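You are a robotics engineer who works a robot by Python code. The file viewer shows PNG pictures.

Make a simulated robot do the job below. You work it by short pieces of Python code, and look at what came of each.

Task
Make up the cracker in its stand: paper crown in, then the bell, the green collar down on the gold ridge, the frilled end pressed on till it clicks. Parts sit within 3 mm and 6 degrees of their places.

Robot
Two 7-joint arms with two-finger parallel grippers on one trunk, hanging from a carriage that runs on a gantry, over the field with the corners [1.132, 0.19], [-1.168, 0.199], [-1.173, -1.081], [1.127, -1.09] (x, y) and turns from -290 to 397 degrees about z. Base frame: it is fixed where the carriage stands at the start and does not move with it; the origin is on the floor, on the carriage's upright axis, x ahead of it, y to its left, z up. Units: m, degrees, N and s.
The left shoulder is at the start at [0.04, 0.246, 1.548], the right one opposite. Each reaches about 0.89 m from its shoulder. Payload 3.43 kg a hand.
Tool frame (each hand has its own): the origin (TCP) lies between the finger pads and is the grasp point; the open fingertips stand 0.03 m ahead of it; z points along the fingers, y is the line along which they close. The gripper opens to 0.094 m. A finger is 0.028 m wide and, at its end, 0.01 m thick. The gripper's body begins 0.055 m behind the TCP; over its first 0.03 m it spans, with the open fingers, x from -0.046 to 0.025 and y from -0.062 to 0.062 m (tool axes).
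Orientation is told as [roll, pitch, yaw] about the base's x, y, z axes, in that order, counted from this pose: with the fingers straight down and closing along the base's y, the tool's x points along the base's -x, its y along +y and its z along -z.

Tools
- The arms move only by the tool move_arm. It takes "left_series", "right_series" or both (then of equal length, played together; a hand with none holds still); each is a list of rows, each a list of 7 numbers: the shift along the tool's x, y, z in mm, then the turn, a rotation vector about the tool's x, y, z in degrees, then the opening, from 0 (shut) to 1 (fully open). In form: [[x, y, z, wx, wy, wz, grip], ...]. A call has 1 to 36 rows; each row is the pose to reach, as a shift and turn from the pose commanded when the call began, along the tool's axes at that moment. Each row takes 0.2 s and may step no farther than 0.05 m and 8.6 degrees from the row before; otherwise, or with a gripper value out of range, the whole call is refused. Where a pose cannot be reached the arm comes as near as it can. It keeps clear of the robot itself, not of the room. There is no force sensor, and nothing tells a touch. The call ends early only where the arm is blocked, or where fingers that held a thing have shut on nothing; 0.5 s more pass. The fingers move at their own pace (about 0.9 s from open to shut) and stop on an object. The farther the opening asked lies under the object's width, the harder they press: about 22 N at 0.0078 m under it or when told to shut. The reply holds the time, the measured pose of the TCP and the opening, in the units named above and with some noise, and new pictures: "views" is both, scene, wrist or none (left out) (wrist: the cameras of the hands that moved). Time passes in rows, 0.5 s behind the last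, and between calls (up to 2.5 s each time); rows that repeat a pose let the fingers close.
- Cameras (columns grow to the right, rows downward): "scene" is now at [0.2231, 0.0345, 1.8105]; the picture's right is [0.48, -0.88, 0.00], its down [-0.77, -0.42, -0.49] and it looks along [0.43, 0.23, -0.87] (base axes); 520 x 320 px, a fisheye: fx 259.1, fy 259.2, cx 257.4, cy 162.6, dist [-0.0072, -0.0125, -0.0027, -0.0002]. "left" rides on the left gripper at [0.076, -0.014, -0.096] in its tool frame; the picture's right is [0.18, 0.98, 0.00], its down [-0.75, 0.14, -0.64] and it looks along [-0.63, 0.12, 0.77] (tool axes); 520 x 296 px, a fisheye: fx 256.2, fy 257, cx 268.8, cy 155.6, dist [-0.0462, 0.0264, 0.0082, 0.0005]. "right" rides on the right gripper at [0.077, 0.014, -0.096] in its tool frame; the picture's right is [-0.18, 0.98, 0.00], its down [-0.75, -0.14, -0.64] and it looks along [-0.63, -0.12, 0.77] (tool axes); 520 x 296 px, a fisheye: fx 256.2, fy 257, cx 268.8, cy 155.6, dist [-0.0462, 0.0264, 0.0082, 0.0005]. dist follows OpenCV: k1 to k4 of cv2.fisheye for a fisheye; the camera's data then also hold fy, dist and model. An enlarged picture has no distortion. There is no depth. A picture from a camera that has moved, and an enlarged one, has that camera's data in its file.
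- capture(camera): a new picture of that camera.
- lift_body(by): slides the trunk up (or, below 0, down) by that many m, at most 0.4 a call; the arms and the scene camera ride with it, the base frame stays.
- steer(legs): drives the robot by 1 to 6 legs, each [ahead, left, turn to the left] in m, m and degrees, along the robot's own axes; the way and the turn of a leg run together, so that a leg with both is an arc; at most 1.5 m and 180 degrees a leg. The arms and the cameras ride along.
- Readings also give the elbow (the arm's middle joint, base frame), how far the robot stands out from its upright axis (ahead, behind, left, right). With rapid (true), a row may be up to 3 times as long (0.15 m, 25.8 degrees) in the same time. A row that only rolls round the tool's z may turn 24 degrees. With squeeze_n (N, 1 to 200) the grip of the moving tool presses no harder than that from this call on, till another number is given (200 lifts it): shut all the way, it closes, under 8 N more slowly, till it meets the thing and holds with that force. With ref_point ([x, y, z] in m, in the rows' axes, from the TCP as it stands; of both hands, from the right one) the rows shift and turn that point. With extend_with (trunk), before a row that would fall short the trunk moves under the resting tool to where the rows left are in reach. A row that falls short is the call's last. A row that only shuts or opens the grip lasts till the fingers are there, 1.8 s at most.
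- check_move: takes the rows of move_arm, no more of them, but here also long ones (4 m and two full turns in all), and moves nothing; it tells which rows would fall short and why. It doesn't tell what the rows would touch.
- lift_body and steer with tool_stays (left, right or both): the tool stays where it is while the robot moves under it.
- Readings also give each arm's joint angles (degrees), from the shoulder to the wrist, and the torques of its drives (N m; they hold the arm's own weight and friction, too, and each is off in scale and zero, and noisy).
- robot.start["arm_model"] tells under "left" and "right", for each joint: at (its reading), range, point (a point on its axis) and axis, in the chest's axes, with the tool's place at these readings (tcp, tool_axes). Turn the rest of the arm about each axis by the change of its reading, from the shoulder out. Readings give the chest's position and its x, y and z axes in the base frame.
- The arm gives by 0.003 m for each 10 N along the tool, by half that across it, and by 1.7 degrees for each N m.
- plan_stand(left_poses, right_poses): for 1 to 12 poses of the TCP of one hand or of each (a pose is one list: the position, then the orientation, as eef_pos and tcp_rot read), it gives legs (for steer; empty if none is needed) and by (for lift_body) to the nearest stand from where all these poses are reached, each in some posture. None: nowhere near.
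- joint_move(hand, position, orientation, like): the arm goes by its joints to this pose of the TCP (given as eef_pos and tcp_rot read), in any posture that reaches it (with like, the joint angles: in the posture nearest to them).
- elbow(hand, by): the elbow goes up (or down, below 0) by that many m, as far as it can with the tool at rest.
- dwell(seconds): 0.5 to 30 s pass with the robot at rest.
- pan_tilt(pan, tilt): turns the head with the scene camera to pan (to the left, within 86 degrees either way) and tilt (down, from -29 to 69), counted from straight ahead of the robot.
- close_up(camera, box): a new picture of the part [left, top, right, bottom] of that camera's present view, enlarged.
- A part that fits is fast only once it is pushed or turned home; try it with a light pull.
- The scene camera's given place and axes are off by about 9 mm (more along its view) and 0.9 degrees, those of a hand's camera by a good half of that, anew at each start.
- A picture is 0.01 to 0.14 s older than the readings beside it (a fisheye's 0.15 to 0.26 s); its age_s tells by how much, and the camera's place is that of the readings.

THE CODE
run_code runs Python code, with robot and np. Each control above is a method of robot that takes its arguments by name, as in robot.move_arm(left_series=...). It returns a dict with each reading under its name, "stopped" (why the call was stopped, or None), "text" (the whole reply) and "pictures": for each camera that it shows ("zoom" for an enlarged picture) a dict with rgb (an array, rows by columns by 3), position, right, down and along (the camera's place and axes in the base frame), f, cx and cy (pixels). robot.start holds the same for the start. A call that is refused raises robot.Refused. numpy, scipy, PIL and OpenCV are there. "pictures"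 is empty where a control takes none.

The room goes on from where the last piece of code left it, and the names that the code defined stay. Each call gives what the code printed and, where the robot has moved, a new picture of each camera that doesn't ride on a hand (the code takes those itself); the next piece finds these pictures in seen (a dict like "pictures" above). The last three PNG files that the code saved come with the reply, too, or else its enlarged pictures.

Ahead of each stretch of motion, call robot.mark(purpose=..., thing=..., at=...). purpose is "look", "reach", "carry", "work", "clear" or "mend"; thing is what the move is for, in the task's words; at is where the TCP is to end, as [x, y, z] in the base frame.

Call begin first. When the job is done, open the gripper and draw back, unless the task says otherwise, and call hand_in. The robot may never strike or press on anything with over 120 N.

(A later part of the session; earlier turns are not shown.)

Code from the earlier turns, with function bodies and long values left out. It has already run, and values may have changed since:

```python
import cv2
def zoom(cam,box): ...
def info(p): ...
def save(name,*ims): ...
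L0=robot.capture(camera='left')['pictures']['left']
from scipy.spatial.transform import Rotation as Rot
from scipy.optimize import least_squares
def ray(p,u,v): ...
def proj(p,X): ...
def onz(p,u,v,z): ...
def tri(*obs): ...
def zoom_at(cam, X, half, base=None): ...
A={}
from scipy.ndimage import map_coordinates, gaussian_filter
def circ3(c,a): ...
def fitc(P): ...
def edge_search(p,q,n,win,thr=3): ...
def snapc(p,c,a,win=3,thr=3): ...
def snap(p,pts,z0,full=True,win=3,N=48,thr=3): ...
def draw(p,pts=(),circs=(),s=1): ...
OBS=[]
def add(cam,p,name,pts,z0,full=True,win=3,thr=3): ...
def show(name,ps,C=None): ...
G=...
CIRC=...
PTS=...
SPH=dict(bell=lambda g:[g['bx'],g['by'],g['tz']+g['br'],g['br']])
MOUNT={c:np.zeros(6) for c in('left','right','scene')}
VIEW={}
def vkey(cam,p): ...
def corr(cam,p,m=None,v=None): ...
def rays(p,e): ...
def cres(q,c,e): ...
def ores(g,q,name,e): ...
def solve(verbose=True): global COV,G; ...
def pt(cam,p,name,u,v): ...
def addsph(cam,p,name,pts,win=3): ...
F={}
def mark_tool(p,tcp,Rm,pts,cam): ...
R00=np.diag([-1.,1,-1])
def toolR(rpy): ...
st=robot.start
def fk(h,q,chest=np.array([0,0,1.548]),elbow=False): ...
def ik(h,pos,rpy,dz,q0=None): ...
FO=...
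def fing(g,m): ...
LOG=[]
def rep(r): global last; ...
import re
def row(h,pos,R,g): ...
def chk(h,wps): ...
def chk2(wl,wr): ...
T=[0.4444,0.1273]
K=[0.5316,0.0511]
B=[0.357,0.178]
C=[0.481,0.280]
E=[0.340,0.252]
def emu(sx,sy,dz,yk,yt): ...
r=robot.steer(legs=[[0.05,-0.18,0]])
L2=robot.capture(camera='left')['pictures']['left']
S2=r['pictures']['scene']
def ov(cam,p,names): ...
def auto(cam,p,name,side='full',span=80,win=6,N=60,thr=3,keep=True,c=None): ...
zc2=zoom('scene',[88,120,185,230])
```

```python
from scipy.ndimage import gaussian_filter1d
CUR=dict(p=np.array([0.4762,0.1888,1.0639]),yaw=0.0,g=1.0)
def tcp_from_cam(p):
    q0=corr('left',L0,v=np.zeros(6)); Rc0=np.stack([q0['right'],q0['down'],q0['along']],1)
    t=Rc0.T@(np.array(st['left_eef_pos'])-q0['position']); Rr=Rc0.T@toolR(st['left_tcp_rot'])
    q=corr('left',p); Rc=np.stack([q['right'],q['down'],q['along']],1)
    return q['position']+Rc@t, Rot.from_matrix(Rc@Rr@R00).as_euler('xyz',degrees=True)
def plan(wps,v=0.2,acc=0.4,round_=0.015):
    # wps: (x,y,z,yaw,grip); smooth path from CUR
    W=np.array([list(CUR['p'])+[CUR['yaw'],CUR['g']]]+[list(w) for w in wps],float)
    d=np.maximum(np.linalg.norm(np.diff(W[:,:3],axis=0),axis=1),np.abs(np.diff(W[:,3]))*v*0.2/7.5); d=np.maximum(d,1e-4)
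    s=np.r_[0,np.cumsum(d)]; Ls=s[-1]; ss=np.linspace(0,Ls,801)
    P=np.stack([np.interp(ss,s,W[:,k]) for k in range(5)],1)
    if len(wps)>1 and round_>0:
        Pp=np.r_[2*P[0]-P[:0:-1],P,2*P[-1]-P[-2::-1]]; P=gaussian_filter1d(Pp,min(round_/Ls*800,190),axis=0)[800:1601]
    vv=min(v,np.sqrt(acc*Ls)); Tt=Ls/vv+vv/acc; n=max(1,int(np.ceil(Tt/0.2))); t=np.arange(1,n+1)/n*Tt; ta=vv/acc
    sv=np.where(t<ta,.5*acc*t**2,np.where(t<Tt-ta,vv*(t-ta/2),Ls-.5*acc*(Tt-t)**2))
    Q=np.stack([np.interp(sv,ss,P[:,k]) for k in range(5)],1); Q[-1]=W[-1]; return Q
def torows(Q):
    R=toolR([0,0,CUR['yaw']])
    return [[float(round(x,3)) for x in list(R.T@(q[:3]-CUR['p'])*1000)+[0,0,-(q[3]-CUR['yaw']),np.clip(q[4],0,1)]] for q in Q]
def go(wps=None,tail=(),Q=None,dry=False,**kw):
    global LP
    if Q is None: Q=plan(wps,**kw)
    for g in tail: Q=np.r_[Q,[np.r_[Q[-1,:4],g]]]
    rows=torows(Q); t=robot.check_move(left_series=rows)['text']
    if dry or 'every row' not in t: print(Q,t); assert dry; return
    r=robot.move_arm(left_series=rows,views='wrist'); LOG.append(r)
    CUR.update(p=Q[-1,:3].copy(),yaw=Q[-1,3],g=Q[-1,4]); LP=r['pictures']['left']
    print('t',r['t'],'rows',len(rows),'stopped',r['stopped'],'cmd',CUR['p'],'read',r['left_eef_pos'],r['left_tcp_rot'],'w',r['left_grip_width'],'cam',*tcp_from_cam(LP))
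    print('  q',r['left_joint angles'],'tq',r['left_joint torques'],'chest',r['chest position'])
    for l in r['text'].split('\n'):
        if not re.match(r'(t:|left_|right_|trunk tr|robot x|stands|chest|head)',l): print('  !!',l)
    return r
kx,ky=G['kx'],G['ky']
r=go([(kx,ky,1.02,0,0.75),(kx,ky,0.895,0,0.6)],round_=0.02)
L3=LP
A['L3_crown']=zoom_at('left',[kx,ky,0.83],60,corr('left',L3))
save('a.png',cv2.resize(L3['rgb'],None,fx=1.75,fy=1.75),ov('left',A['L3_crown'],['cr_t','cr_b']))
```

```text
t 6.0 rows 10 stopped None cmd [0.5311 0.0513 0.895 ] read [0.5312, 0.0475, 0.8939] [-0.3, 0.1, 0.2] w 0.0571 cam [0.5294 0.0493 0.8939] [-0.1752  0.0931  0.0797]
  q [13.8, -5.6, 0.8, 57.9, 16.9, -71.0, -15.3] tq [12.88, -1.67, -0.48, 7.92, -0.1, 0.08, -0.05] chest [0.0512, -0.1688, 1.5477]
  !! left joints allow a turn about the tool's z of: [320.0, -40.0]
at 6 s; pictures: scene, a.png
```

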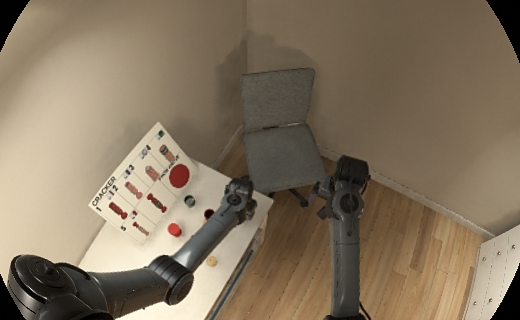

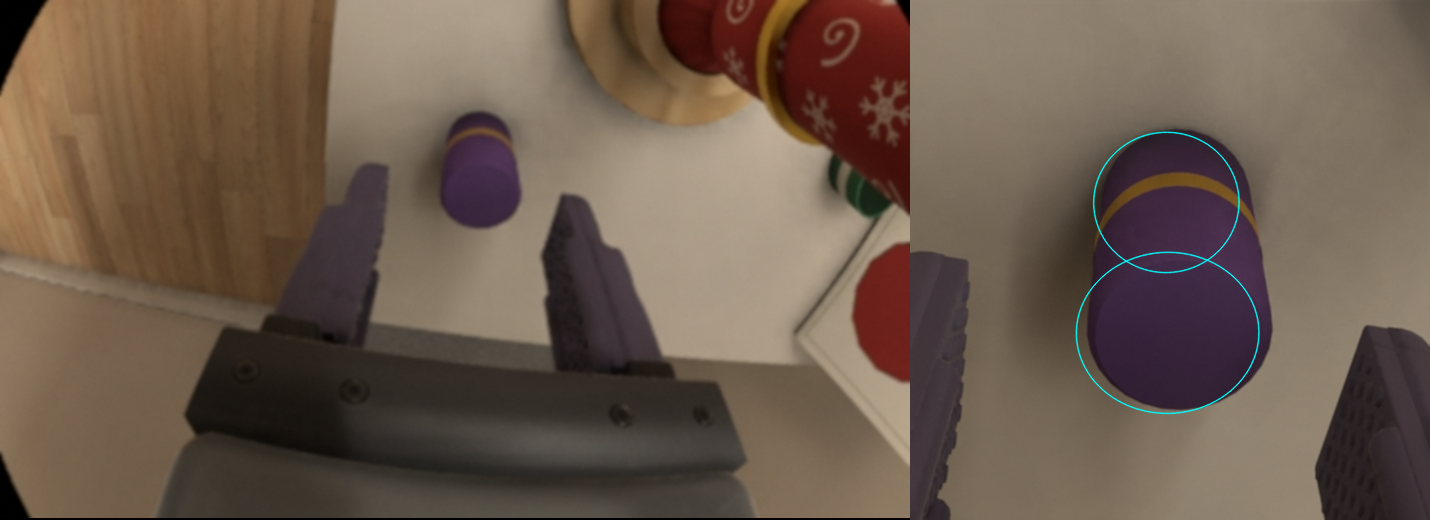

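```python
import inspect
SV=np.r_[[.001]*3,[np.radians(.1)]*3]
def solve(verbose=True):
    global G
    keys=list(G); cams=list(MOUNT); vk=sorted({vkey(o[0],o[1]) for o in OBS})
    x0=np.r_[[G[k] for k in keys],np.concatenate([MOUNT[c] for c in cams]),np.concatenate([VIEW.get(k,np.zeros(6)) for k in vk])]
    n=len(keys)
    sig={'scene':np.r_[.006,.006,.009,[np.radians(.6)]*3],'left':np.r_[.003,.003,.005,[np.radians(.35)]*3]}; sig['right']=sig['left']
    def un(x):
        return dict(zip(keys,x[:n])),{c:x[n+6*i:n+6*i+6] for i,c in enumerate(cams)},{k:x[n+18+6*i:n+24+6*i] for i,k in enumerate(vk)}
    memo={}; okeys=[vkey(o[0],o[1]) for o in OBS]
    def f(x):
        g,m,v=un(x); out=[]
        for j,(cam,p,name,e) in enumerate(OBS):
            fn=CIRC.get(name) or SPH.get(name) or PTS.get(name); vv=v[okeys[j]]
            key=(j,tuple(fn(g)),(m[cam]+vv).tobytes())
            if key not in memo:
                r=ores(g,corr(cam,p,m[cam],vv),name,e)/0.0005
                r=np.sign(r)*np.sqrt(2*(np.sqrt(1+r*r)-1)); memo[key]=r*min(1,np.sqrt(8/len(r)))
            out.append(memo[key])
        out+= [m[c]/sig[c] for c in cams]+[v[k]/SV for k in vk]+[(x[:n]-x0[:n])/0.1]
        key=('f',g['fw'],g['fz'],g['fy'],m['left'].tobytes(),m['right'].tobytes())
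        if key not in memo: memo[key]=fing(g,m)
        return np.concatenate(out+[memo[key]])
    s=least_squares(f,x0,x_scale=0.001,max_nfev=25)
    g,m,v=un(s.x); G=g; MOUNT.update(m); VIEW.update(v)
    sd=np.sqrt(np.diag(np.linalg.inv(s.jac.T@s.jac)))
    if verbose:
        print('cost',s.cost); print('  '.join(f'{k}={g[k]*1000:.1f}±{sd[i]*1000:.1f}' for i,k in enumerate(keys) if sd[i]<0.05))
        print('left mount',m['left'][:3]*1000,np.degrees(m['left'][3:]))
        print([(i,o[0][0],o[2],round(float(np.sqrt(np.mean(ores(g,corr(o[0],o[1]),o[2],o[3])**2))*1000),2)) for i,o in enumerate(OBS) if np.sqrt(np.mean(ores(g,corr(o[0],o[1]),o[2],o[3])**2))>0.0008])
print(info(L3),info(A['L3_crown']))
L3b=robot.capture(camera='left')['pictures']['left']; print(info(L3b))
A['L3_crown']=zoom_at('left',[kx,ky,0.83],60,corr('left',L3b)); A['L3_st']=zoom('left',[320,0,520,130])
auto('left',A['L3_crown'],'cr_t','far',win=16); auto('left',A['L3_crown'],'cr_b','near',70,win=16)
solve(); print(tcp_from_cam(A['L3_crown']))
save('a.png',ov('left',A['L3_crown'],['cr_t','cr_b']),ov('left',A['L3_st'],['st_t','st_b','ridge','col_o','col_b']))
```

```text
{'position': array([0.4557, 0.0335, 0.99  ]), 'right': array([-0.1852,  0.9827, -0.0031]), 'down': array([0.7555, 0.1444, 0.6391]), 'along': array([ 0.6285,  0.116 , -0.7691]), 'f': 256.2, 'cx': 268.8, 'cy': 155.6, 'fy': 257.0, 'dist': array([-0.0462,  0.0264,  0.0082,  0.0005]), 'model': 'fisheye', 'age_s': 0.2} {'position': array([0.4557, 0.0335, 0.99  ]), 'right': array([-0.1852,  0.9827, -0.0031]), 'down': array([0.7555, 0.1444, 0.6391]), 'along': array([ 0.6285,  0.116 , -0.7691]), 'f': 999.5, 'cx': 245.3, 'cy': 505.3, 'age_s': 0.2}
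{'position': array([0.4557, 0.0335, 0.99  ]), 'right': array([-0.1852,  0.9827, -0.0031]), 'down': array([0.7555, 0.1444, 0.6391]), 'along': array([ 0.6285,  0.116 , -0.7691]), 'f': 256.2, 'cx': 268.8, 'cy': 155.6, 'fy': 257.0, 'dist': array([-0.0462,  0.0264,  0.0082,  0.0005]), 'model': 'fisheye', 'age_s': 0.2}
cr_t 30 / 30 [0.53   0.0531 0.8496 0.0148] med px 0.23
cr_b 30 / 30 [0.5301 0.0532 0.796  0.0148] med px 0.25
cost 65.2694415600485
tz=795.9±2.1  tx=443.6±1.0  ty=128.0±0.6  tt=962.9±1.8  tro=19.9±0.1  tri=17.8±0.1  cx=480.3±1.1  cy=280.2±0.7  ch=29.9±0.2  cro=22.1±0.1  cri=20.6±0.1  kx=530.5±1.1  ky=52.0±0.6  kh=54.1±0.3  kr=14.9±0.1  sh=10.8±0.3  sr=54.8±0.2  bx=356.4±1.0  by=179.0±0.7  br=12.4±0.1  ex=339.3±1.2  ey=252.4±1.3  eh=63.7±3.1  qx=662.3±1.5  qy=-21.6±1.0  hx=313.0±1.3  hy=68.9±1.7  hh=10.7±2.3  gz=898.3±1.9  gr=23.7±0.1  ax=625.0±1.7  ay=333.3±1.4  fw=13.4±0.2  fz=30.2±0.9  fy=46.9±0.5
left mount [ 2.7828 -1.4725 -5.1874] [ 0.4772 -0.2793  0.2114]
[(0, 'l', 'tube_o', 1.19), (11, 'r', 'col_b', 1.27), (31, 'l', 'bell', 0.93), (41, 'l', 'ridge', 0.91)]
(array([0.5301, 0.0482, 0.8942]), array([-0.2133,  0.0903,  0.0639]))
at 6 s; pictures: a.png
```

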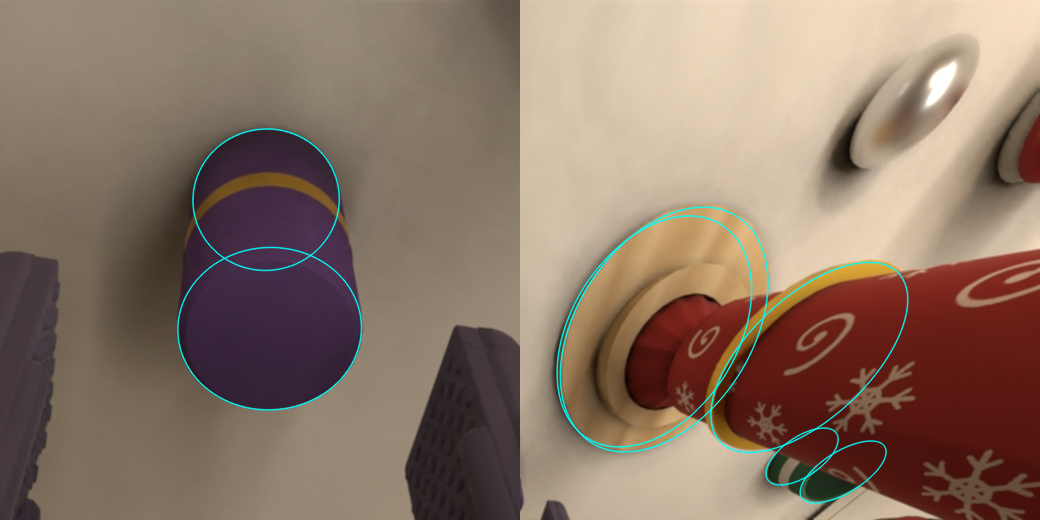

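```python
CUR['p']=np.array([0.5303,0.0484,0.8942])
def go(wps=None,tail=(),Q=None,dry=False,sq=None,**kw):
    global LP
    if Q is None: Q=plan(wps,**kw)
    for g in tail: Q=np.r_[Q,[np.r_[Q[-1,:4],g]]]
    rows=torows(Q); t=robot.check_move(left_series=rows)['text']
    if dry or 'every row' not in t: print(Q,t); assert dry; return
    r=robot.move_arm(left_series=rows,views='wrist',**({'squeeze_n':sq} if sq else {})); LOG.append(r)
    CUR.update(p=Q[-1,:3].copy(),yaw=Q[-1,3],g=Q[-1,4]); LP=r['pictures']['left']
    print('t',r['t'],'rows',len(rows),'stopped',r['stopped'],'cmd',CUR['p'],'read',r['left_eef_pos'],r['left_tcp_rot'],'w',r['left_grip_width'],'cam',*tcp_from_cam(LP))
    print('  q',r['left_joint angles'],'tq',r['left_joint torques'],'chest',r['chest position'])
    for l in r['text'].split('\n'):
        if not re.match(r'(t:|left_|right_|trunk tr|robot x|stands|chest|head|left joints allow)',l): print('  !!',l)
    return r
kx,ky=G['kx'],G['ky']
r=go([(kx,ky,0.861,0,0.5)],tail=[0],sq=14,v=0.1,acc=0.3)
L4=LP
A['L4_crown']=zoom_at('left',[kx,ky,0.83],70,corr('left',L4))
save('a.png',cv2.resize(L4['rgb'],None,fx=1.75,fy=1.75),ov('left',A['L4_crown'],['cr_t','cr_b']))
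```

```text
t 8.5 rows 5 stopped None cmd [0.5305 0.052  0.861 ] read [0.531, 0.0527, 0.8615] [-0.3, 0.1, 0.2] w 0.029 cam [0.529  0.055  0.8626] [-0.1159  0.0192  0.1443]
  q [17.4, -5.5, 3.6, 47.3, 14.0, -63.9, -14.2] tq [13.85, -1.73, -0.7, 7.57, -0.01, -0.04, -0.07] chest [0.0512, -0.1688, 1.5477]
at 9 s; pictures: scene, a.png
```

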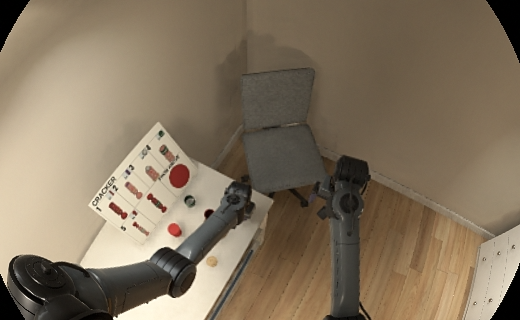

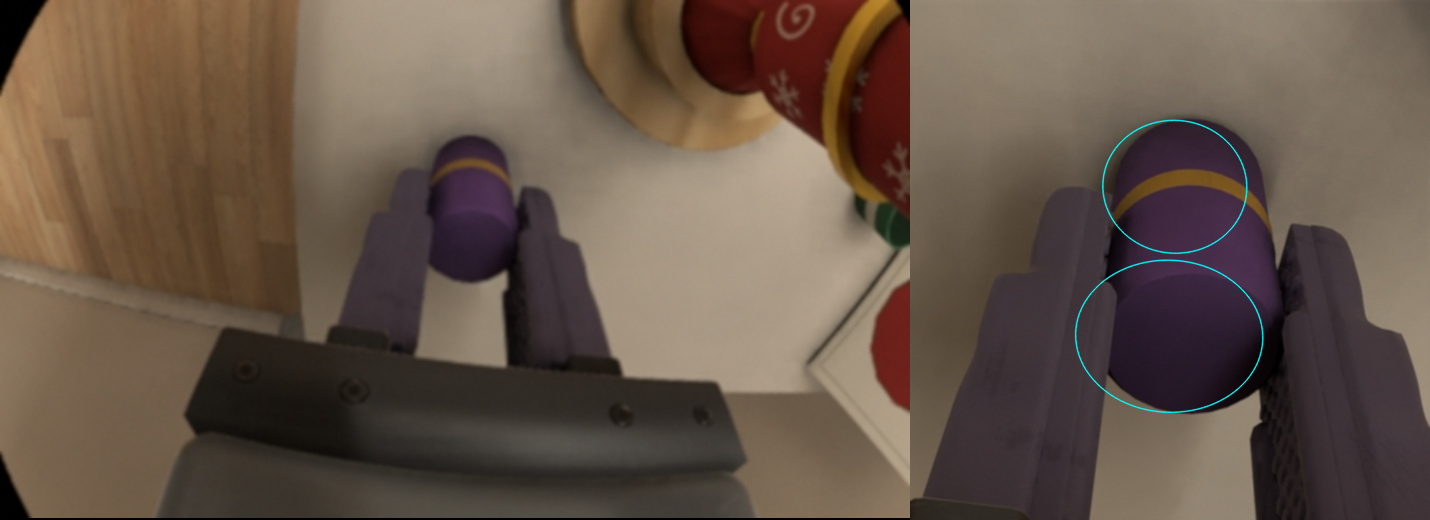

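```python
tx,ty=G['tx'],G['ty']
robot.mark(purpose='carry',thing='paper crown',at=[tx,ty,0.997])
r=go([(kx,ky,0.95,0,0),(0.515,0.066,1.047,-18,0),(tx,ty,1.041,-30,0)],round_=0.018)
L5=LP
A['L5']=zoom_at('left',[tx,ty,0.98],70,corr('left',L5)); A['L5w']=zoom('left',[170,0,370,100])
save('a.png',cv2.resize(L5['rgb'],None,fx=1.75,fy=1.75),ov('left',A['L5'],['tube_o','tube_i','ridge']));save('b.png',ov('left',A['L5w'],['st_b','st_t','ridge']))
```

```text
t 11.0 rows 10 stopped None cmd [0.4436 0.128  1.041 ] read [0.4431, 0.1314, 1.0414] [0.2, 0.1, -30.1] w 0.029 cam [0.4436 0.1332 1.0418] [  0.2512   0.0479 -30.1001]
  q [-6.1, 0.5, 6.5, 104.8, 5.9, -98.9, -42.3] tq [7.51, 0.91, 0.57, 9.1, -0.1, -0.05, -0.12] chest [0.0512, -0.1688, 1.5477]
at 11 s; pictures: scene, a.png, b.png
```

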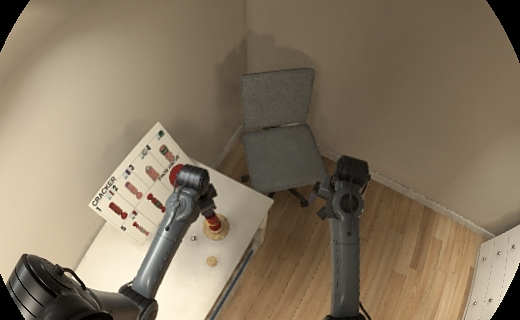

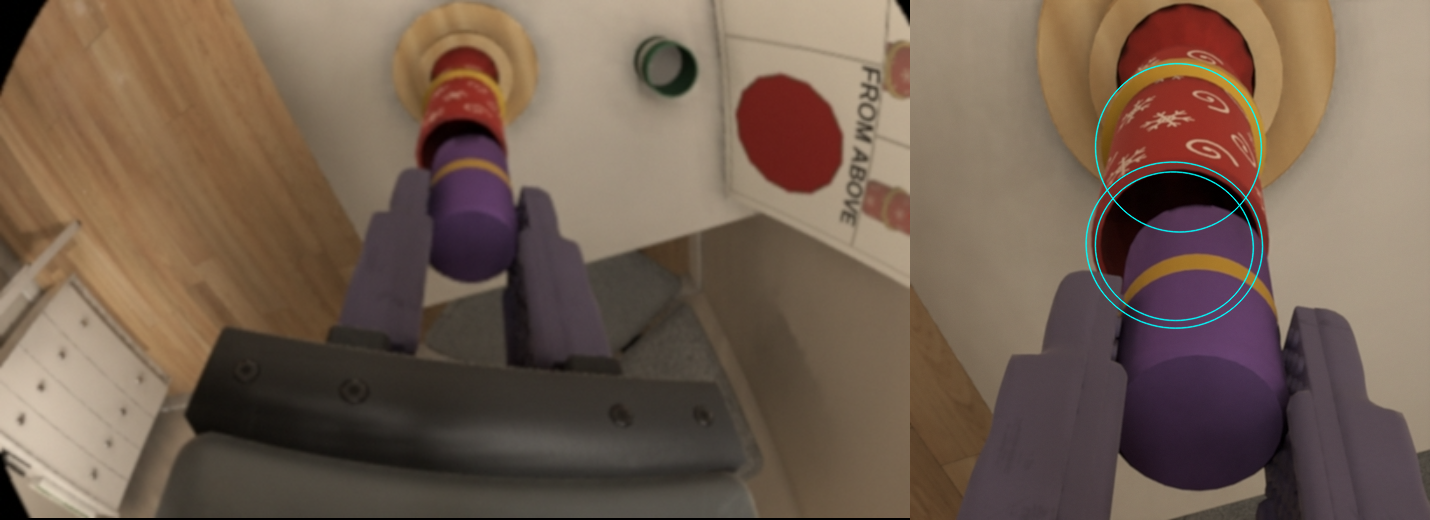

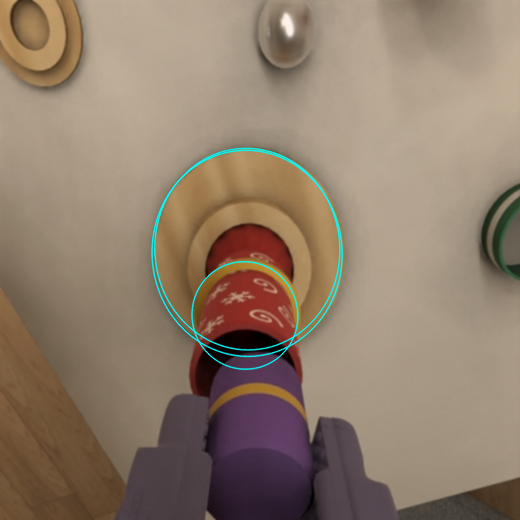

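```python
A['L5c']=zoom_at('left',[G['cx'],G['cy'],0.81],30,corr('left',L5))
auto('left',A['L5'],'tube_i','near',95,win=8)
auto('left',A['L5c'],'col_o','far',win=6); auto('left',A['L5c'],'col_b','near',60,win=6); auto('left',A['L5c'],'col_bi','far',50,win=6)
addsph('left',A['L5w'],'bell',[(259,32),(286,-3),(314,32),(286,68),(305,58),(267,58)])
pt('left',A['L5w'],'hold',29,23) if False else None
solve(); print(tcp_from_cam(L5))
tp,_=tcp_from_cam(L5)
e1=auto('left',A['L5'],'cr_t','far',50,win=12,keep=False,c=[tp[0],tp[1],tp[2]-0.0115,G['kr']])
e2=auto('left',A['L5'],'cr_b','near',70,win=12,keep=False,c=[tp[0],tp[1],tp[2]-0.0645,G['kr']])
sz=zoom_at('scene',[tx,ty,0.97],20,corr('scene',seen['scene']))
save('a.png',draw(corr('left',A['L5']),[e1,e2],[np.array(CIRC['tube_i'](G)),np.array(CIRC['ridge'](G))]),sz['rgb'])
```

```text
tube_i 26 / 30 [0.4435 0.1294 0.9629 0.0178] med px 0.12
col_o 19 / 30 [0.4804 0.2807 0.8258 0.0221] med px 0.46
col_b 15 / 30 [0.4808 0.2804 0.7959 0.0221] med px 0.63
col_bi 18 / 30 [0.4807 0.2816 0.7959 0.0206] med px 0.46
25
cost 98.79225923616212
tz=795.0±2.0  tx=444.0±1.0  ty=128.4±0.5  tt=962.2±1.8  tro=19.9±0.1  tri=17.8±0.1  cx=480.9±1.1  cy=280.6±0.7  ch=29.7±0.2  cro=22.2±0.1  cri=20.6±0.1  kx=531.0±1.1  ky=52.2±0.6  kh=54.1±0.3  kr=14.9±0.1  sh=11.0±0.3  sr=54.9±0.2  bx=356.6±1.0  by=179.2±0.6  br=12.6±0.1  ex=339.7±1.1  ey=252.8±1.2  eh=64.0±3.1  qx=662.8±1.5  qy=-21.6±1.0  hx=313.3±1.2  hy=69.1±1.7  hh=10.7±2.3  gz=897.6±1.9  gr=23.6±0.1  ax=625.8±1.6  ay=333.5±1.4  fw=13.3±0.2  fz=30.1±0.9  fy=46.6±0.5
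left mount [ 2.6436 -1.3961 -4.3107] [ 0.5368 -0.2408  0.2461]
[(0, 'l', 'tube_o', 1.18), (11, 'r', 'col_b', 1.28), (31, 'l', 'bell', 1.21), (41, 'l', 'ridge', 0.88), (50, 'l', 'col_b', 1.0), (51, 'l', 'col_bi', 1.2), (52, 'l', 'bell', 0.92)]
(array([0.4438, 0.1322, 1.0417]), array([  0.319 ,   0.1533, -30.0494]))
cr_t 29 / 30 [0.4439 0.1323 1.0302 0.0149] med px 0.4
cr_b 27 / 30 [0.444  0.1324 0.9772 0.0149] med px 0.37
at 11 s; pictures: a.png
```

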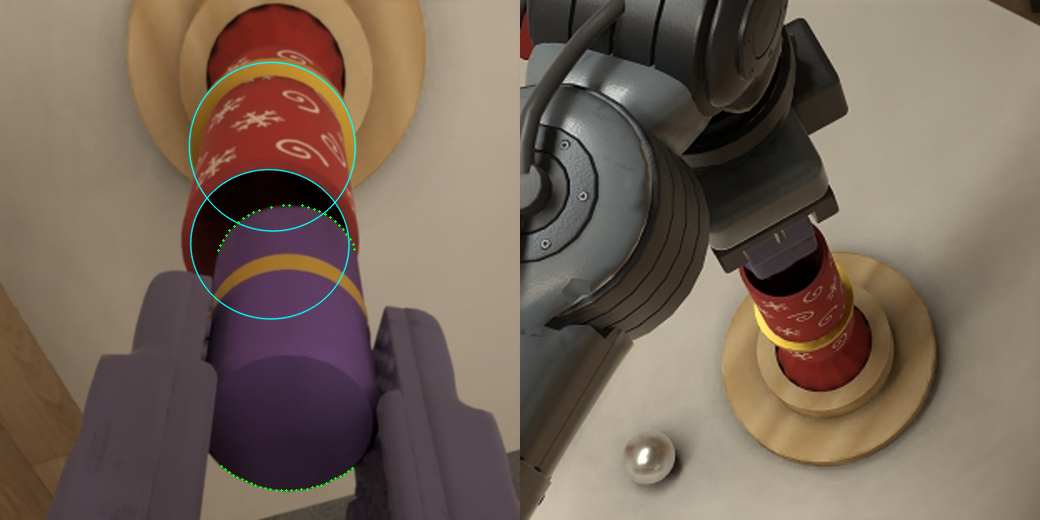

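```python
OBS[:]=[o for o in OBS if o[1] is not A['L5c']]
solve(False)
auto('left',A['L5c'],'col_o','far',win=12); auto('left',A['L5c'],'col_b','near',60,win=9); auto('left',A['L5c'],'col_bi','far',50,win=12)
solve(); tp,_=tcp_from_cam(L5); print(tp)
d=np.array([G['tx'],G['ty']])-tp[:2]; print(d)
r=go([(CUR['p'][0]+d[0],CUR['p'][1]+d[1],1.030,-30,0)],v=0.05,acc=0.2)
L6=LP; A['L6']=zoom_at('left',[tx,ty,0.97],50,corr('left',L6))
auto('left',A['L6'],'tube_i','near',80,win=12,keep=False); print(tcp_from_cam(L6))
save('a.png',ov('left',A['L6'],['tube_i']),ov('left',A['L5c'],['col_o','col_b']))
```

```text
col_o 30 / 30 [0.4811 0.2818 0.8251 0.0221] med px 0.16
col_b 30 / 30 [0.4809 0.2816 0.7952 0.0221] med px 0.1
col_bi 28 / 30 [0.4811 0.2818 0.7952 0.0206] med px 0.1
cost 79.46684191319068
tz=795.4±2.0  tx=443.7±1.0  ty=128.4±0.5  tt=962.6±1.8  tro=19.9±0.1  tri=17.8±0.1  cx=480.4±1.1  cy=280.6±0.7  ch=29.9±0.2  cro=22.1±0.1  cri=20.6±0.1  kx=530.7±1.1  ky=52.2±0.6  kh=54.2±0.3  kr=14.9±0.1  sh=11.0±0.3  sr=54.9±0.2  bx=356.4±1.0  by=179.0±0.6  br=12.6±0.1  ex=339.3±1.1  ey=252.7±1.2  eh=63.7±3.1  qx=662.5±1.5  qy=-21.5±1.0  hx=313.0±1.2  hy=69.0±1.7  hh=10.7±2.3  gz=898.0±1.9  gr=23.7±0.1  ax=625.3±1.6  ay=333.7±1.4  fw=13.3±0.2  fz=30.2±0.9  fy=46.7±0.5
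left mount [ 2.9897 -1.3211 -4.5488] [ 0.5635 -0.3577  0.2576]
[(0, 'l', 'tube_o', 1.13), (11, 'r', 'col_b', 1.26), (31, 'l', 'bell', 1.31), (41, 'l', 'ridge', 0.92), (49, 'l', 'bell', 0.96)]
[0.444  0.1322 1.041 ]
[-0.0003 -0.0038]
t 11.8 rows 3 stopped None cmd [0.4433 0.1242 1.03  ] read [0.4431, 0.1261, 1.0321] [0.1, 0.1, -30.1] w 0.029 cam [0.4447 0.1289 1.033 ] [  0.2535   0.0911 -30.1229]
  q [-6.3, 0.4, 5.7, 103.4, 6.0, -97.3, -41.6] tq [7.58, 0.56, 0.75, 8.88, -0.09, 0.08, -0.06] chest [0.0512, -0.1688, 1.5477]
tube_i 8 / 30 [0.4435 0.128  0.9626 0.0178] med px 0.47
(array([0.4447, 0.1289, 1.033 ]), array([  0.2535,   0.0911, -30.1229]))
at 12 s; pictures: scene, a.png
```

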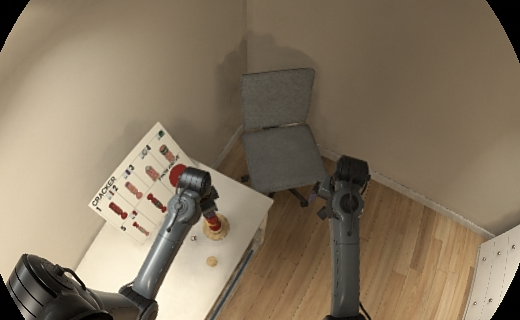

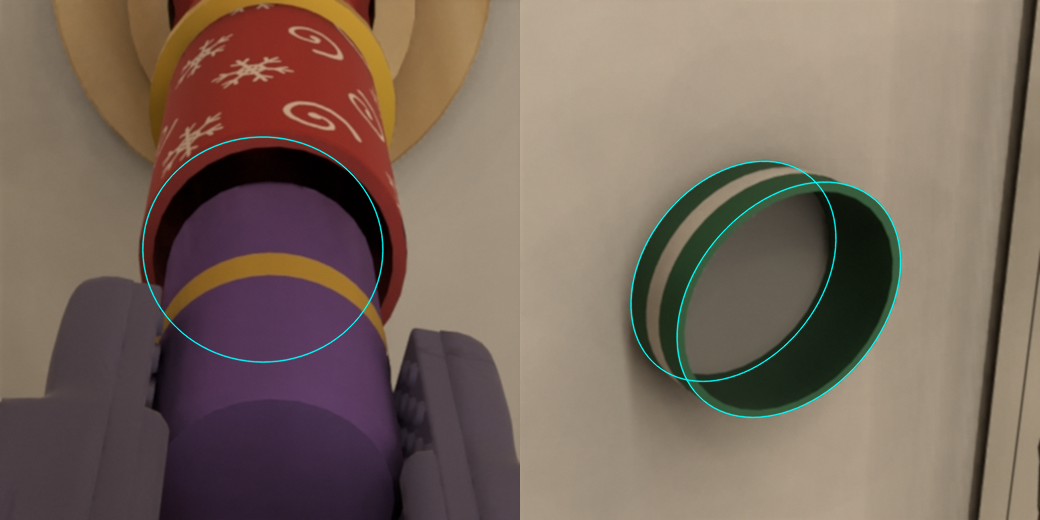

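```python
def arcs(q,c,side,span,N=60):
    az=np.arctan2(c[1]-q['position'][1],c[0]-q['position'][0])
    if isinstance(side,str):
        return {'full':np.linspace(0,2*np.pi,N,endpoint=False),'far':az+np.radians(np.linspace(-span,span,N//2)),'near':az+np.pi+np.radians(np.linspace(-span,span,N//2))}[side]
    return np.concatenate([az+np.radians(np.arange(s,e,4)) for s,e in side])
def coarse(cam,p,specs,R=0.005):
    # specs: (circle, side, span, polarity: +1 outside brighter, 0 any)
    q=corr(cam,p); im=gaussian_filter(p['rgb'].astype(float),(1,1,0)); best=(-1e9,None); pre=[]
    for c,side,span,pol in specs:
        c=np.array(CIRC[c](G)) if isinstance(c,str) else np.array(c); pre.append((c,arcs(q,c,side,span),pol))
    for dx in np.arange(-R,R+1e-6,0.0003):
        for dy in np.arange(-R,R+1e-6,0.0003):
            sc=0
            for c,a,pol in pre:
                cc=c+[dx,dy,0,0]; u=proj(q,circ3(cc,a)); n=proj(q,circ3(cc+[0,0,0,1e-4],a))-u; n/=np.linalg.norm(n,axis=1)[:,None]
                v=[cv2.remap(im,(u+s*n)[:,:1].astype(np.float32),(u+s*n)[:,1:].astype(np.float32),cv2.INTER_LINEAR,borderMode=cv2.BORDER_REPLICATE)[:,0] for s in(2,-2)]
                g=np.linalg.norm(v[0]-v[1],axis=1) if pol==0 else np.maximum(0,pol*(v[0]-v[1]).sum(1))
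                sc+=np.sqrt(g).mean()
            if sc>best[0]: best=(sc,np.array([dx,dy,0,0]))
    return best[1]
def multi(cam,p,specs,keep=True,R=0.005):
    d=coarse(cam,p,specs,R); out=[]
    for n,side,span,pol in specs: out.append(auto(cam,p,n,side,span,win=4,keep=keep,c=np.array(CIRC[n](G))+d))
    return out
SV=np.r_[[.0012]*3,[np.radians(.1)]*3]
COLS=[('col_o','far',80,1),('col_b','near',60,1),('col_bi','far',50,-1)]
multi('left',A['L6'],[('tube_i','near',80,1)])
A['L6c']=zoom_at('left',[G['cx'],G['cy'],0.81],30,corr('left',L6)); multi('left',A['L6c'],COLS)
solve(); print(tcp_from_cam(L6))
save('a.png',ov('left',A['L6'],['tube_i','ridge']))
```

```text
tube_i 30 / 30 [0.4455 0.1293 0.9626 0.0178] med px 0.19
col_o 30 / 30 [0.4829 0.2823 0.8254 0.0221] med px 0.12
col_b 30 / 30 [0.4827 0.2821 0.7954 0.0221] med px 0.1
col_bi 29 / 30 [0.4829 0.2822 0.7954 0.0206] med px 0.09
cost 81.15488714332712
tz=795.6±2.1  tx=444.0±1.0  ty=128.5±0.5  tt=962.6±1.8  tro=19.9±0.1  tri=17.8±0.1  cx=480.8±1.1  cy=280.7±0.7  ch=29.9±0.2  cro=22.1±0.1  cri=20.6±0.1  kx=531.0±1.1  ky=52.4±0.6  kh=54.2±0.3  kr=14.9±0.1  sh=11.0±0.3  sr=54.8±0.2  bx=356.7±1.0  by=179.2±0.6  br=12.6±0.1  ex=339.7±1.1  ey=252.9±1.2  eh=63.7±3.1  qx=662.8±1.6  qy=-21.3±1.1  hx=313.4±1.2  hy=69.2±1.7  hh=10.7±2.3  gz=898.1±1.9  gr=23.7±0.1  ax=625.6±1.7  ay=333.8±1.4  fw=13.3±0.2  fz=30.2±0.9  fy=46.7±0.5
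left mount [ 3.0219 -1.2979 -4.3771] [ 0.5803 -0.3692  0.232 ]
[(0, 'l', 'tube_o', 1.13), (11, 'r', 'col_b', 1.26), (31, 'l', 'bell', 1.31), (41, 'l', 'ridge', 0.92), (49, 'l', 'bell', 0.96)]
(array([0.4435, 0.1282, 1.0323]), array([  0.1621,   0.1406, -30.0957]))
at 12 s; pictures: a.png
```

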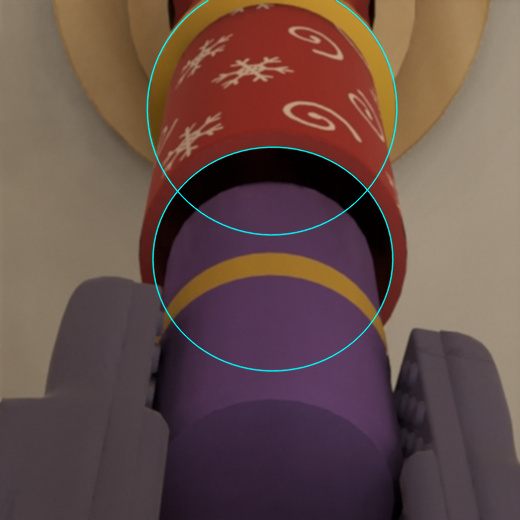

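```python
p=CUR['p']+[0.0005,0.0003,-0.036]
r=go([(*p,-30,0)],v=0.08,acc=0.25)
L7=LP; A['L7']=zoom_at('left',[tx,ty,0.95],60,corr('left',L7)); A['L7c']=zoom_at('left',[G['cx'],G['cy'],0.81],30,corr('left',L7))
assert r['stopped'] is None and abs(r['left_eef_pos'][2]-0.996)<0.004
robot.mark(purpose='clear',thing='paper crown',at=[tx,ty,0.997])
r=go(Q=np.array([[*p,-30,0.5]]))
L8=LP; A['L8']=zoom_at('left',[tx,ty,0.955],50,corr('left',L8))
S8=robot.capture(camera='scene')['pictures']['scene']; sz=zoom_at('scene',[tx,ty,0.95],20,corr('scene',S8))
save('a.png',A['L7']['rgb'],A['L8']['rgb'],sz['rgb'])
```

```text
t 13.2 rows 4 stopped None cmd [0.4438 0.1245 0.994 ] read [0.4455, 0.1264, 0.9972] [0.0, 0.2, -30.1] w 0.029 cam [0.4445 0.1274 0.996 ] [ -0.0421   0.0703 -30.0835]
  q [-6.0, -0.4, 6.4, 97.6, 5.6, -91.7, -42.0] tq [6.17, 0.85, 0.39, 6.26, -0.02, 0.36, 0.0] chest [0.0513, -0.1687, 1.5478]
t 14.9 rows 1 stopped None cmd [0.4438 0.1245 0.994 ] read [0.4441, 0.1256, 0.994] [0.0, 0.3, -30.1] w 0.0468 cam [0.4444 0.1275 0.9943] [ -0.0018   0.163  -29.988 ]
  q [-6.1, -0.4, 6.4, 97.3, 5.6, -91.4, -41.9] tq [8.12, 0.97, 0.24, 9.06, -0.04, -0.06, -0.02] chest [0.0513, -0.1688, 1.5476]
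at 15 s; pictures: scene, a.png
```

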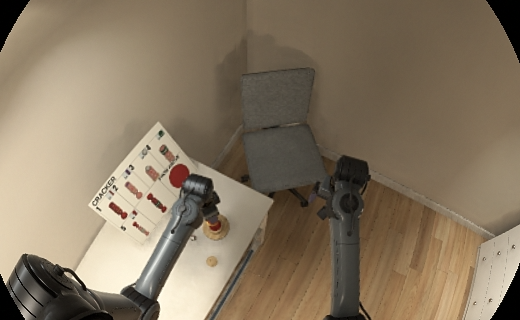

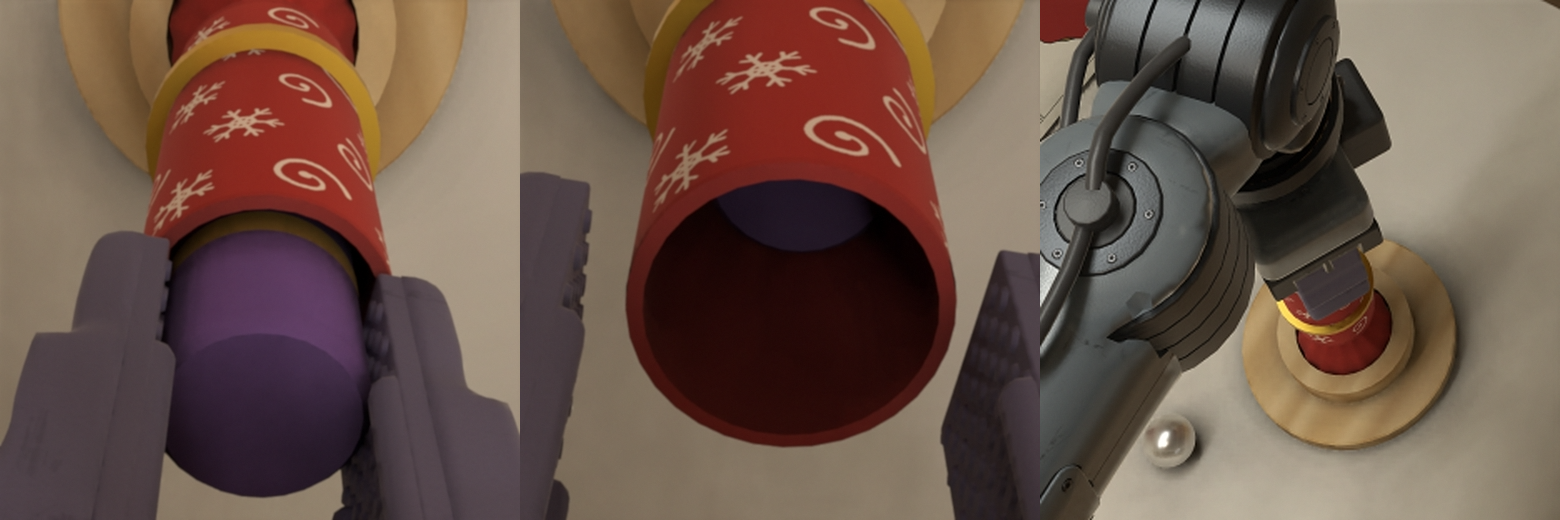

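```python
multi('left',A['L7'],[('tube_i','near',55,1)]); multi('left',A['L7c'],COLS)
A['L8c']=zoom_at('left',[G['cx'],G['cy'],0.81],30,corr('left',L8)); A['L8w']=zoom('left',[170,0,370,100])
multi('left',A['L8'],[('tube_i','full',55,1),('tube_o','far',80,1)]); multi('left',A['L8c'],COLS)
multi('left',A['L8w'],[('st_b','near',60,1)])
solve(); print(tcp_from_cam(L7),tcp_from_cam(L8))
q=corr('left',A['L8'])
for z in(0.905,0.91,0.915,0.92,0.925):
    e,c=snap(q,[(200,207),(225,236),(260,249),(300,249),(335,233),(352,212)],z,False,win=4,thr=1); print(c)
save('a.png',draw(q,[e],[np.array(CIRC['tube_i'](G))]),ov('left',A['L8w'],['st_b','st_t','ridge']))
```

```text
tube_i 28 / 30 [0.4437 0.1282 0.9626 0.0178] med px 0.17
col_o 30 / 30 [0.4801 0.2799 0.8254 0.0221] med px 0.07
col_b 30 / 30 [0.4802 0.28   0.7956 0.0221] med px 0.11
col_bi 30 / 30 [0.4802 0.2798 0.7956 0.0206] med px 0.12
tube_i 60 / 60 [0.4456 0.1284 0.9626 0.0178] med px 0.85
tube_o 30 / 30 [0.4457 0.1284 0.9626 0.0199] med px 0.23
col_o 30 / 30 [0.482  0.2813 0.8254 0.0221] med px 0.1
col_b 30 / 30 [0.4819 0.2812 0.7956 0.0221] med px 0.12
col_bi 30 / 30 [0.482  0.2812 0.7956 0.0206] med px 0.08
st_b 10 / 30 [0.4433 0.1282 0.7956 0.0548] med px 0.3
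cost 117.8204139468535
tz=795.5±2.0  tx=444.2±0.9  ty=128.4±0.5  tt=962.7±1.7  tro=19.9±0.1  tri=17.8±0.1  cx=481.1±1.0  cy=280.9±0.7  ch=29.8±0.2  cro=22.1±0.1  cri=20.6±0.1  kx=531.1±1.1  ky=52.6±0.6  kh=54.2±0.3  kr=14.8±0.1  sh=10.6±0.3  sr=54.9±0.2  bx=357.0±0.9  by=179.3±0.6  br=12.6±0.1  ex=339.8±1.1  ey=252.9±1.2  eh=63.5±3.1  qx=662.9±1.5  qy=-21.0±1.1  hx=313.5±1.2  hy=69.3±1.7  hh=10.6±2.3  gz=897.9±1.8  gr=23.6±0.1  ax=625.9±1.6  ay=334.1±1.4  fw=13.3±0.2  fz=30.1±0.9  fy=46.6±0.5
left mount [ 2.637  -1.486  -4.3622] [ 0.4992 -0.2352  0.2465]
[(0, 'l', 'tube_o', 1.28), (11, 'r', 'col_b', 1.28), (31, 'l', 'bell', 1.4), (41, 'l', 'ridge', 0.98), (49, 'l', 'bell', 0.99), (66, 'l', 'st_b', 1.79)]
(array([0.4445, 0.1274, 0.996 ]), array([ -0.0421,   0.0703, -30.0835])) (array([0.4436, 0.1272, 0.993 ]), array([  0.1065,   0.0066, -29.8174]))
[0.4527 0.1278 0.905  0.0147]
[0.4505 0.1285 0.91   0.0143]
[0.4482 0.1292 0.915  0.0139]
[0.446  0.1299 0.92   0.0135]
[0.4437 0.1306 0.925  0.0131]
at 15 s; pictures: a.png
```

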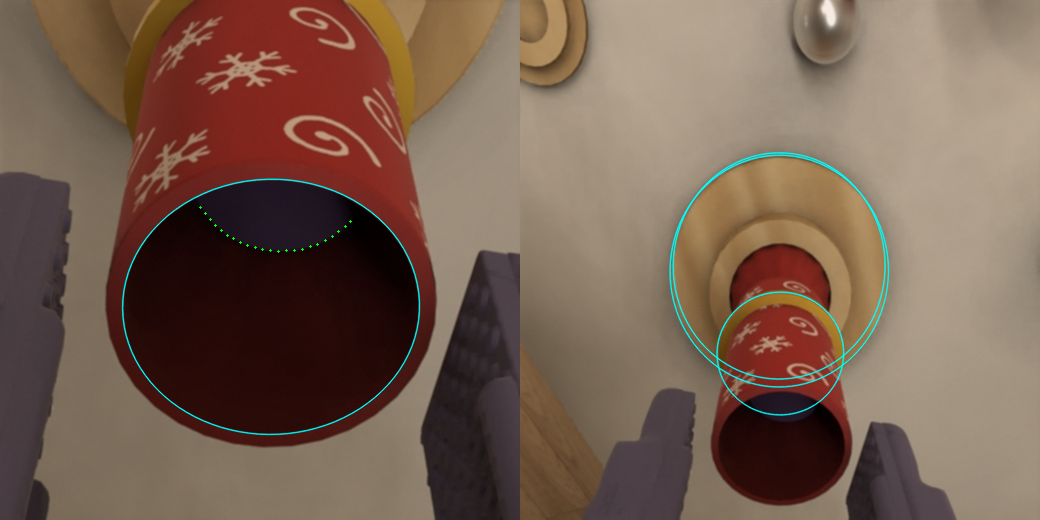

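```python
print(L7['position'],A['L7']['position'],A['L7c']['position'],L8['position'],A['L8']['position'],A['L8c']['position'])
print(tcp_from_cam(A['L7']),tcp_from_cam(A['L8']))
F['L3']=zoom('left',[175,80,255,160]);F['L4']=zoom('left',[285,95,365,175])
def crop(p,u,v,h=30,s=6):
    im=cv2.getRectSubPix(p['rgb'],(2*h+1,2*h+1),(float(u),float(v))); im=cv2.resize(im,None,fx=s,fy=s,interpolation=cv2.INTER_CUBIC)
    im=np.clip((im.astype(float)-im.min())*255/(im.max()-im.min()),0,255).astype(np.uint8); c=(2*h+1)*s//2; cv2.circle(im,(c,c),2,(0,255,0),-1); return im
save('a.png',F['L3']['rgb'],F['L4']['rgb'])
save('b.png',*[crop(p,*uv) for cam,p,ab,uv in FO[:4]])
```

```text
[0.3727 0.1506 1.092 ] [0.3726 0.1505 1.0919] [0.3726 0.1506 1.092 ] [0.3726 0.1504 1.0904] [0.3726 0.1504 1.0904] [0.3726 0.1504 1.0904]
(array([0.4447, 0.1277, 0.9964]), array([ -0.0207,   0.0852, -30.0693])) (array([0.4436, 0.1272, 0.993 ]), array([  0.1065,   0.0066, -29.8174]))
at 15 s; pictures: a.png, b.png
```

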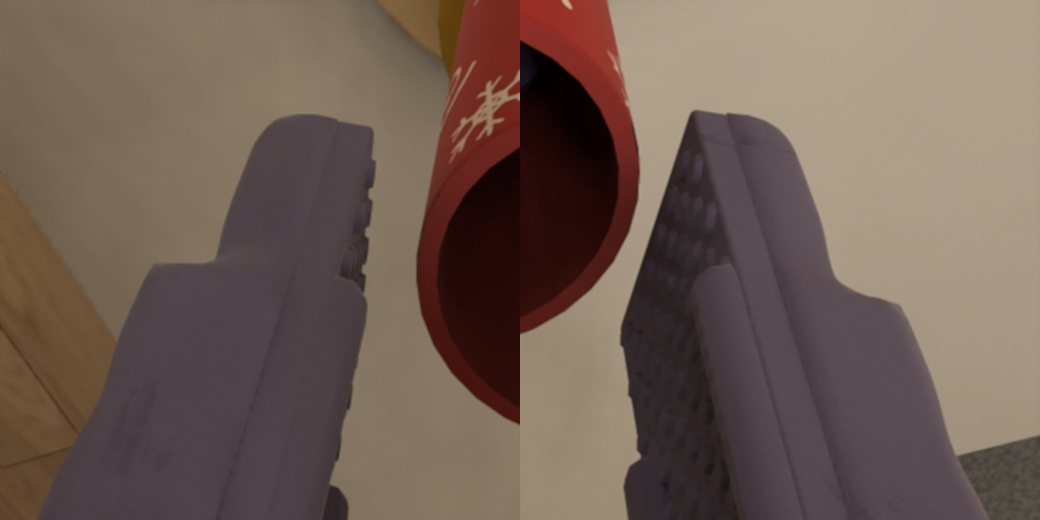

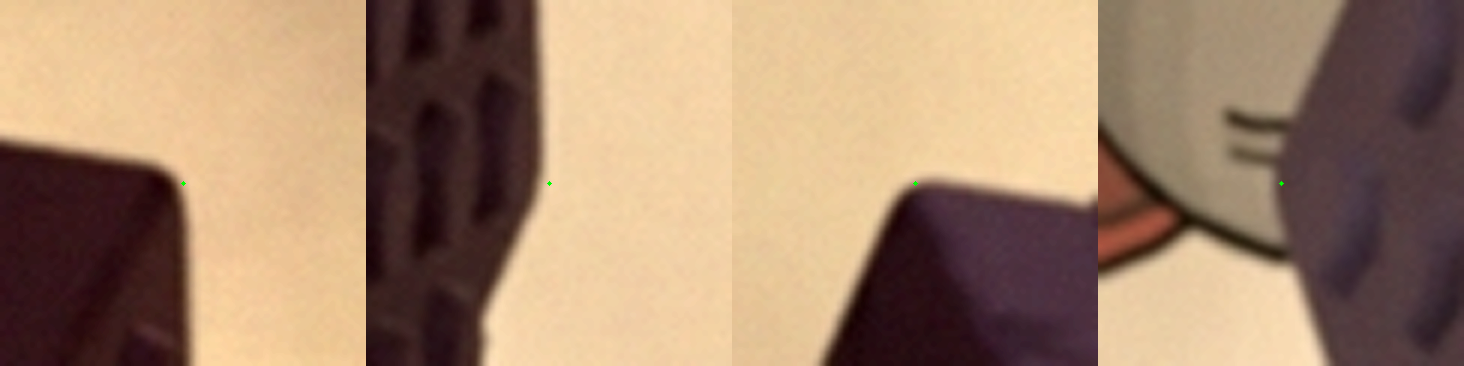

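```python
def asL0(p):
    q=dict(p); q.update({k:L0[k] for k in('position','right','down','along')}); return q
def tphi(p,u,v):
    d=ray(corr('left',asL0(p),v=np.zeros(6)),u,v)[1]; return d[1]/np.hypot(d[0],d[2]), np.degrees(np.arctan2(d[0],-d[2]))
a1,a2,b1,b2=tphi(F['L1'],378,120),tphi(F['L2'],172,102),tphi(F['L3'],371.5,128),tphi(F['L4'],173,111)
print(a1,a2,b1,b2)
D=(0.0941-0.0468)/((a2[0]-a1[0])-(b2[0]-b1[0])); print('D',D,'2delta',D*(a2[0]-a1[0])-0.0941)
FO=[('left',F['L1'],(1,-1),(378,120),.0941),('left',F['L1'],(-1,-1),(385,332),.0941),('left',F['L2'],(1,1),(172,102),.0941),('left',F['L2'],(-1,1),(87,295),.0941),
    ('left',asL0(F['L3']),(1,-1),(371.5,128),.0468),('left',asL0(F['L4']),(1,1),(173,111),.0468),('left',asL0(F['L4']),(-1,1),(101,338),.0468),
    ('right',F['R1'],(1,-1),(351,106),.0943),('right',F['R1'],(-1,-1),(438,298),.0943),('right',F['R2'],(1,1),(112,140),.0943),('right',F['R2'],(-1,1),(109,355),.0943)]
def fing(g,m):
    out=[(g['fw']-.014)/.001,(g['fz']-.03)/.0015,(g['fy']-.047)/.002]
    for cam,p,(a,b),(u,v),w in FO:
        q=corr(cam,p,m[cam],VIEW.get(vkey(cam,p))*0); X=np.array(st[cam+'_eef_pos'])+toolR(st[cam+'_tcp_rot'])@[a*g['fw'],b*(g['fy']-0.047+w/2),g['fz']]
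        out+=list((proj(q,X)[0]-[u,v])/3)
    return np.array(out)
OBS[:]=[o for i,o in enumerate(OBS) if i not in(0,11,66)]
solve(); print(fing(G,MOUNT)); print(tcp_from_cam(A['L7']),tcp_from_cam(A['L7c']),tcp_from_cam(A['L8']))
```

```text
(np.float64(-0.22699457182434887), np.float64(26.918376689665358)) (np.float64(0.4199751732258043), np.float64(26.82702170017151)) (np.float64(-0.06854245450692274), np.float64(26.898468275477022)) (np.float64(0.2615320969293466), np.float64(26.871167465669522))
D 0.14926070496869692 2delta 0.0024671602396039716
cost 79.51561454418366
tz=797.7±2.0  tx=442.3±0.8  ty=128.9±0.4  tt=964.8±1.8  tro=19.9±0.1  tri=17.8±0.1  cx=479.0±0.9  cy=281.0±0.6  ch=29.9±0.2  cro=22.1±0.1  cri=20.6±0.1  kx=529.3±0.9  ky=52.8±0.6  kh=54.2±0.3  kr=14.9±0.1  sh=11.0±0.3  sr=54.8±0.2  bx=355.0±0.8  by=179.5±0.5  br=12.6±0.1  ex=338.0±1.0  ey=253.1±1.2  eh=63.7±3.1  qx=661.1±1.4  qy=-20.9±1.1  hx=311.7±1.1  hy=69.5±1.7  hh=10.8±2.3  gz=900.4±1.9  gr=23.7±0.1  ax=623.9±1.6  ay=334.1±1.4  fw=13.7±0.2  fz=30.8±1.3  fy=47.7±0.3
left mount [ 3.1829 -1.3848 -7.2464] [ 0.5774 -0.366   0.2423]
[(29, 'l', 'bell', 1.29), (39, 'l', 'ridge', 0.94), (47, 'l', 'bell', 0.95)]
[-0.3291  0.5626  0.3633 -0.1473 -0.3806 -0.6812  0.6589  0.7366  0.422
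  0.1945  1.2644  0.8963 -0.0908 -0.2671 -0.0841 -0.4116 -1.9151 -0.1561
 -0.0648  0.0145  0.311  -0.0372  0.2963 -0.0616 -0.4187]
(array([0.4446, 0.1273, 0.9964]), array([ -0.0267,   0.0844, -30.0731])) (array([0.4446, 0.1274, 0.9965]), array([ -0.0126,   0.0999, -30.0771])) (array([0.4432, 0.1269, 0.9935]), array([ -0.0058,   0.1265, -30.0613]))
at 15 s; pictures: none, as the robot has not moved
```

```python
def fing(g,m):
    out=[(g['fw']-.014)/.001,(g['fz']-.03)/.0003,(g['fy']-.0481)/.0001]
    for cam,p,(a,b),(u,v),w in FO:
        q=corr(cam,p,m[cam],np.zeros(6)); X=np.array(st[cam+'_eef_pos'])+toolR(st[cam+'_tcp_rot'])@[a*g['fw'],b*(g['fy']-0.047+w/2),g['fz']]
        out+=list((proj(q,X)[0]-[u,v])/3)
    return np.array(out)
solve(); print(fing(G,MOUNT))
for nm,p,r in(('L0',L0,st),('L2',A['L2_tube'],LOG[2]),('L3',A['L3_crown'],LOG[3]),('L5',A['L5'],LOG[5]),('L6',A['L6'],LOG[6]),('L7',A['L7'],LOG[7]),('L8',A['L8'],LOG[8])):
    t,a=tcp_from_cam(p); print(nm,t,a,'read-vis',(r['left_eef_pos']-t)*1000)
print(CUR)
```

```text
cost 80.24421362507545
tz=799.7±1.3  tx=441.7±0.5  ty=129.0±0.4  tt=966.7±0.9  tro=19.9±0.1  tri=17.8±0.1  cx=478.4±0.7  cy=281.1±0.6  ch=29.8±0.2  cro=22.1±0.1  cri=20.6±0.1  kx=528.6±0.7  ky=52.9±0.6  kh=54.1±0.3  kr=14.9±0.1  sh=11.0±0.3  sr=54.8±0.2  bx=354.4±0.5  by=179.5±0.5  br=12.6±0.1  ex=337.4±0.8  ey=253.2±1.2  eh=63.7±3.1  qx=660.4±1.3  qy=-20.7±1.1  hx=311.2±0.9  hy=69.7±1.7  hh=10.8±2.3  gz=902.3±1.1  gr=23.7±0.1  ax=623.1±1.4  ay=334.2±1.4  fw=13.8±0.1  fz=30.1±0.3  fy=48.1±0.1
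left mount [ 3.1998 -0.6974 -9.0818] [ 0.5773 -0.3623  0.2373]
[(29, 'l', 'bell', 1.29), (39, 'l', 'ridge', 0.94), (47, 'l', 'bell', 0.95)]
[-0.2271  0.1803 -0.3123 -0.063  -0.3709 -0.6156  0.627   0.5522  0.4181
  0.0363  1.225   0.3193 -0.1818  0.1561  0.0066 -0.0255 -1.8829 -0.168
 -0.0754  0.0096  0.322  -0.0318  0.3019 -0.0627 -0.3923]
L0 [0.425  0.3682 1.0643] [ 0.0199 -0.0781  0.0538] read-vis [-0.0097 -1.1279 -0.1341]
L2 [0.4756 0.1902 1.0642] [ 0.1434 -0.0842 -0.0596] read-vis [ 0.8497 -1.3191 -0.576 ]
L3 [0.5305 0.0494 0.8944] [-0.1759  0.0868  0.078 ] read-vis [ 0.7123 -1.8623 -0.5253]
L5 [0.4443 0.1317 1.0411] [  0.1953   0.1482 -30.2505] read-vis [-1.1856 -0.3176  0.3415]
L6 [0.4436 0.1276 1.0323] [  0.1478   0.1487 -30.0833] read-vis [-0.5044 -1.4509 -0.2193]
L7 [0.4446 0.1272 0.9964] [ -0.0284   0.0834 -30.0743] read-vis [ 0.9367 -0.7668  0.7674]
L8 [0.4432 0.1268 0.9935] [ -0.0062   0.1265 -30.0623] read-vis [ 0.9305 -1.1881  0.4646]
{'p': array([0.4438, 0.1245, 0.994 ]), 'yaw': np.float64(-30.0), 'g': np.float64(0.5)}
at 15 s; pictures: none, as the robot has not moved
```

```python
CUR['p']=np.array([0.4433,0.1268,0.9938])
sz=zoom_at('scene',[0.45,0.127,1.07],20,corr('scene',S8)); q=corr('scene',sz); R=toolR([0,0,-30])
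im=sz['rgb'].copy()
for zz,col in((-0.055,(0,255,0)),(-0.085,(255,255,0))):
    u=proj(q,CUR['p']+np.array([[-.046,-.062,zz],[.025,-.062,zz],[.025,.062,zz],[-.046,.062,zz]])@R.T); cv2.polylines(im,[u.astype(np.int32)],True,col,1)
for xx,col in((-0.06,(255,0,255)),(-0.075,(255,0,0))):
    u=proj(q,CUR['p']+np.array([[xx,-.02,-.085],[xx,.02,-.085],[xx,.02,-.135],[xx,-.02,-.135]])@R.T); cv2.polylines(im,[u.astype(np.int32)],True,col,1)
sz2=zoom('scene',[300,165,370,235])
save('a.png',im,sz2['rgb'])
```

```text
at 15 s; pictures: a.png
```

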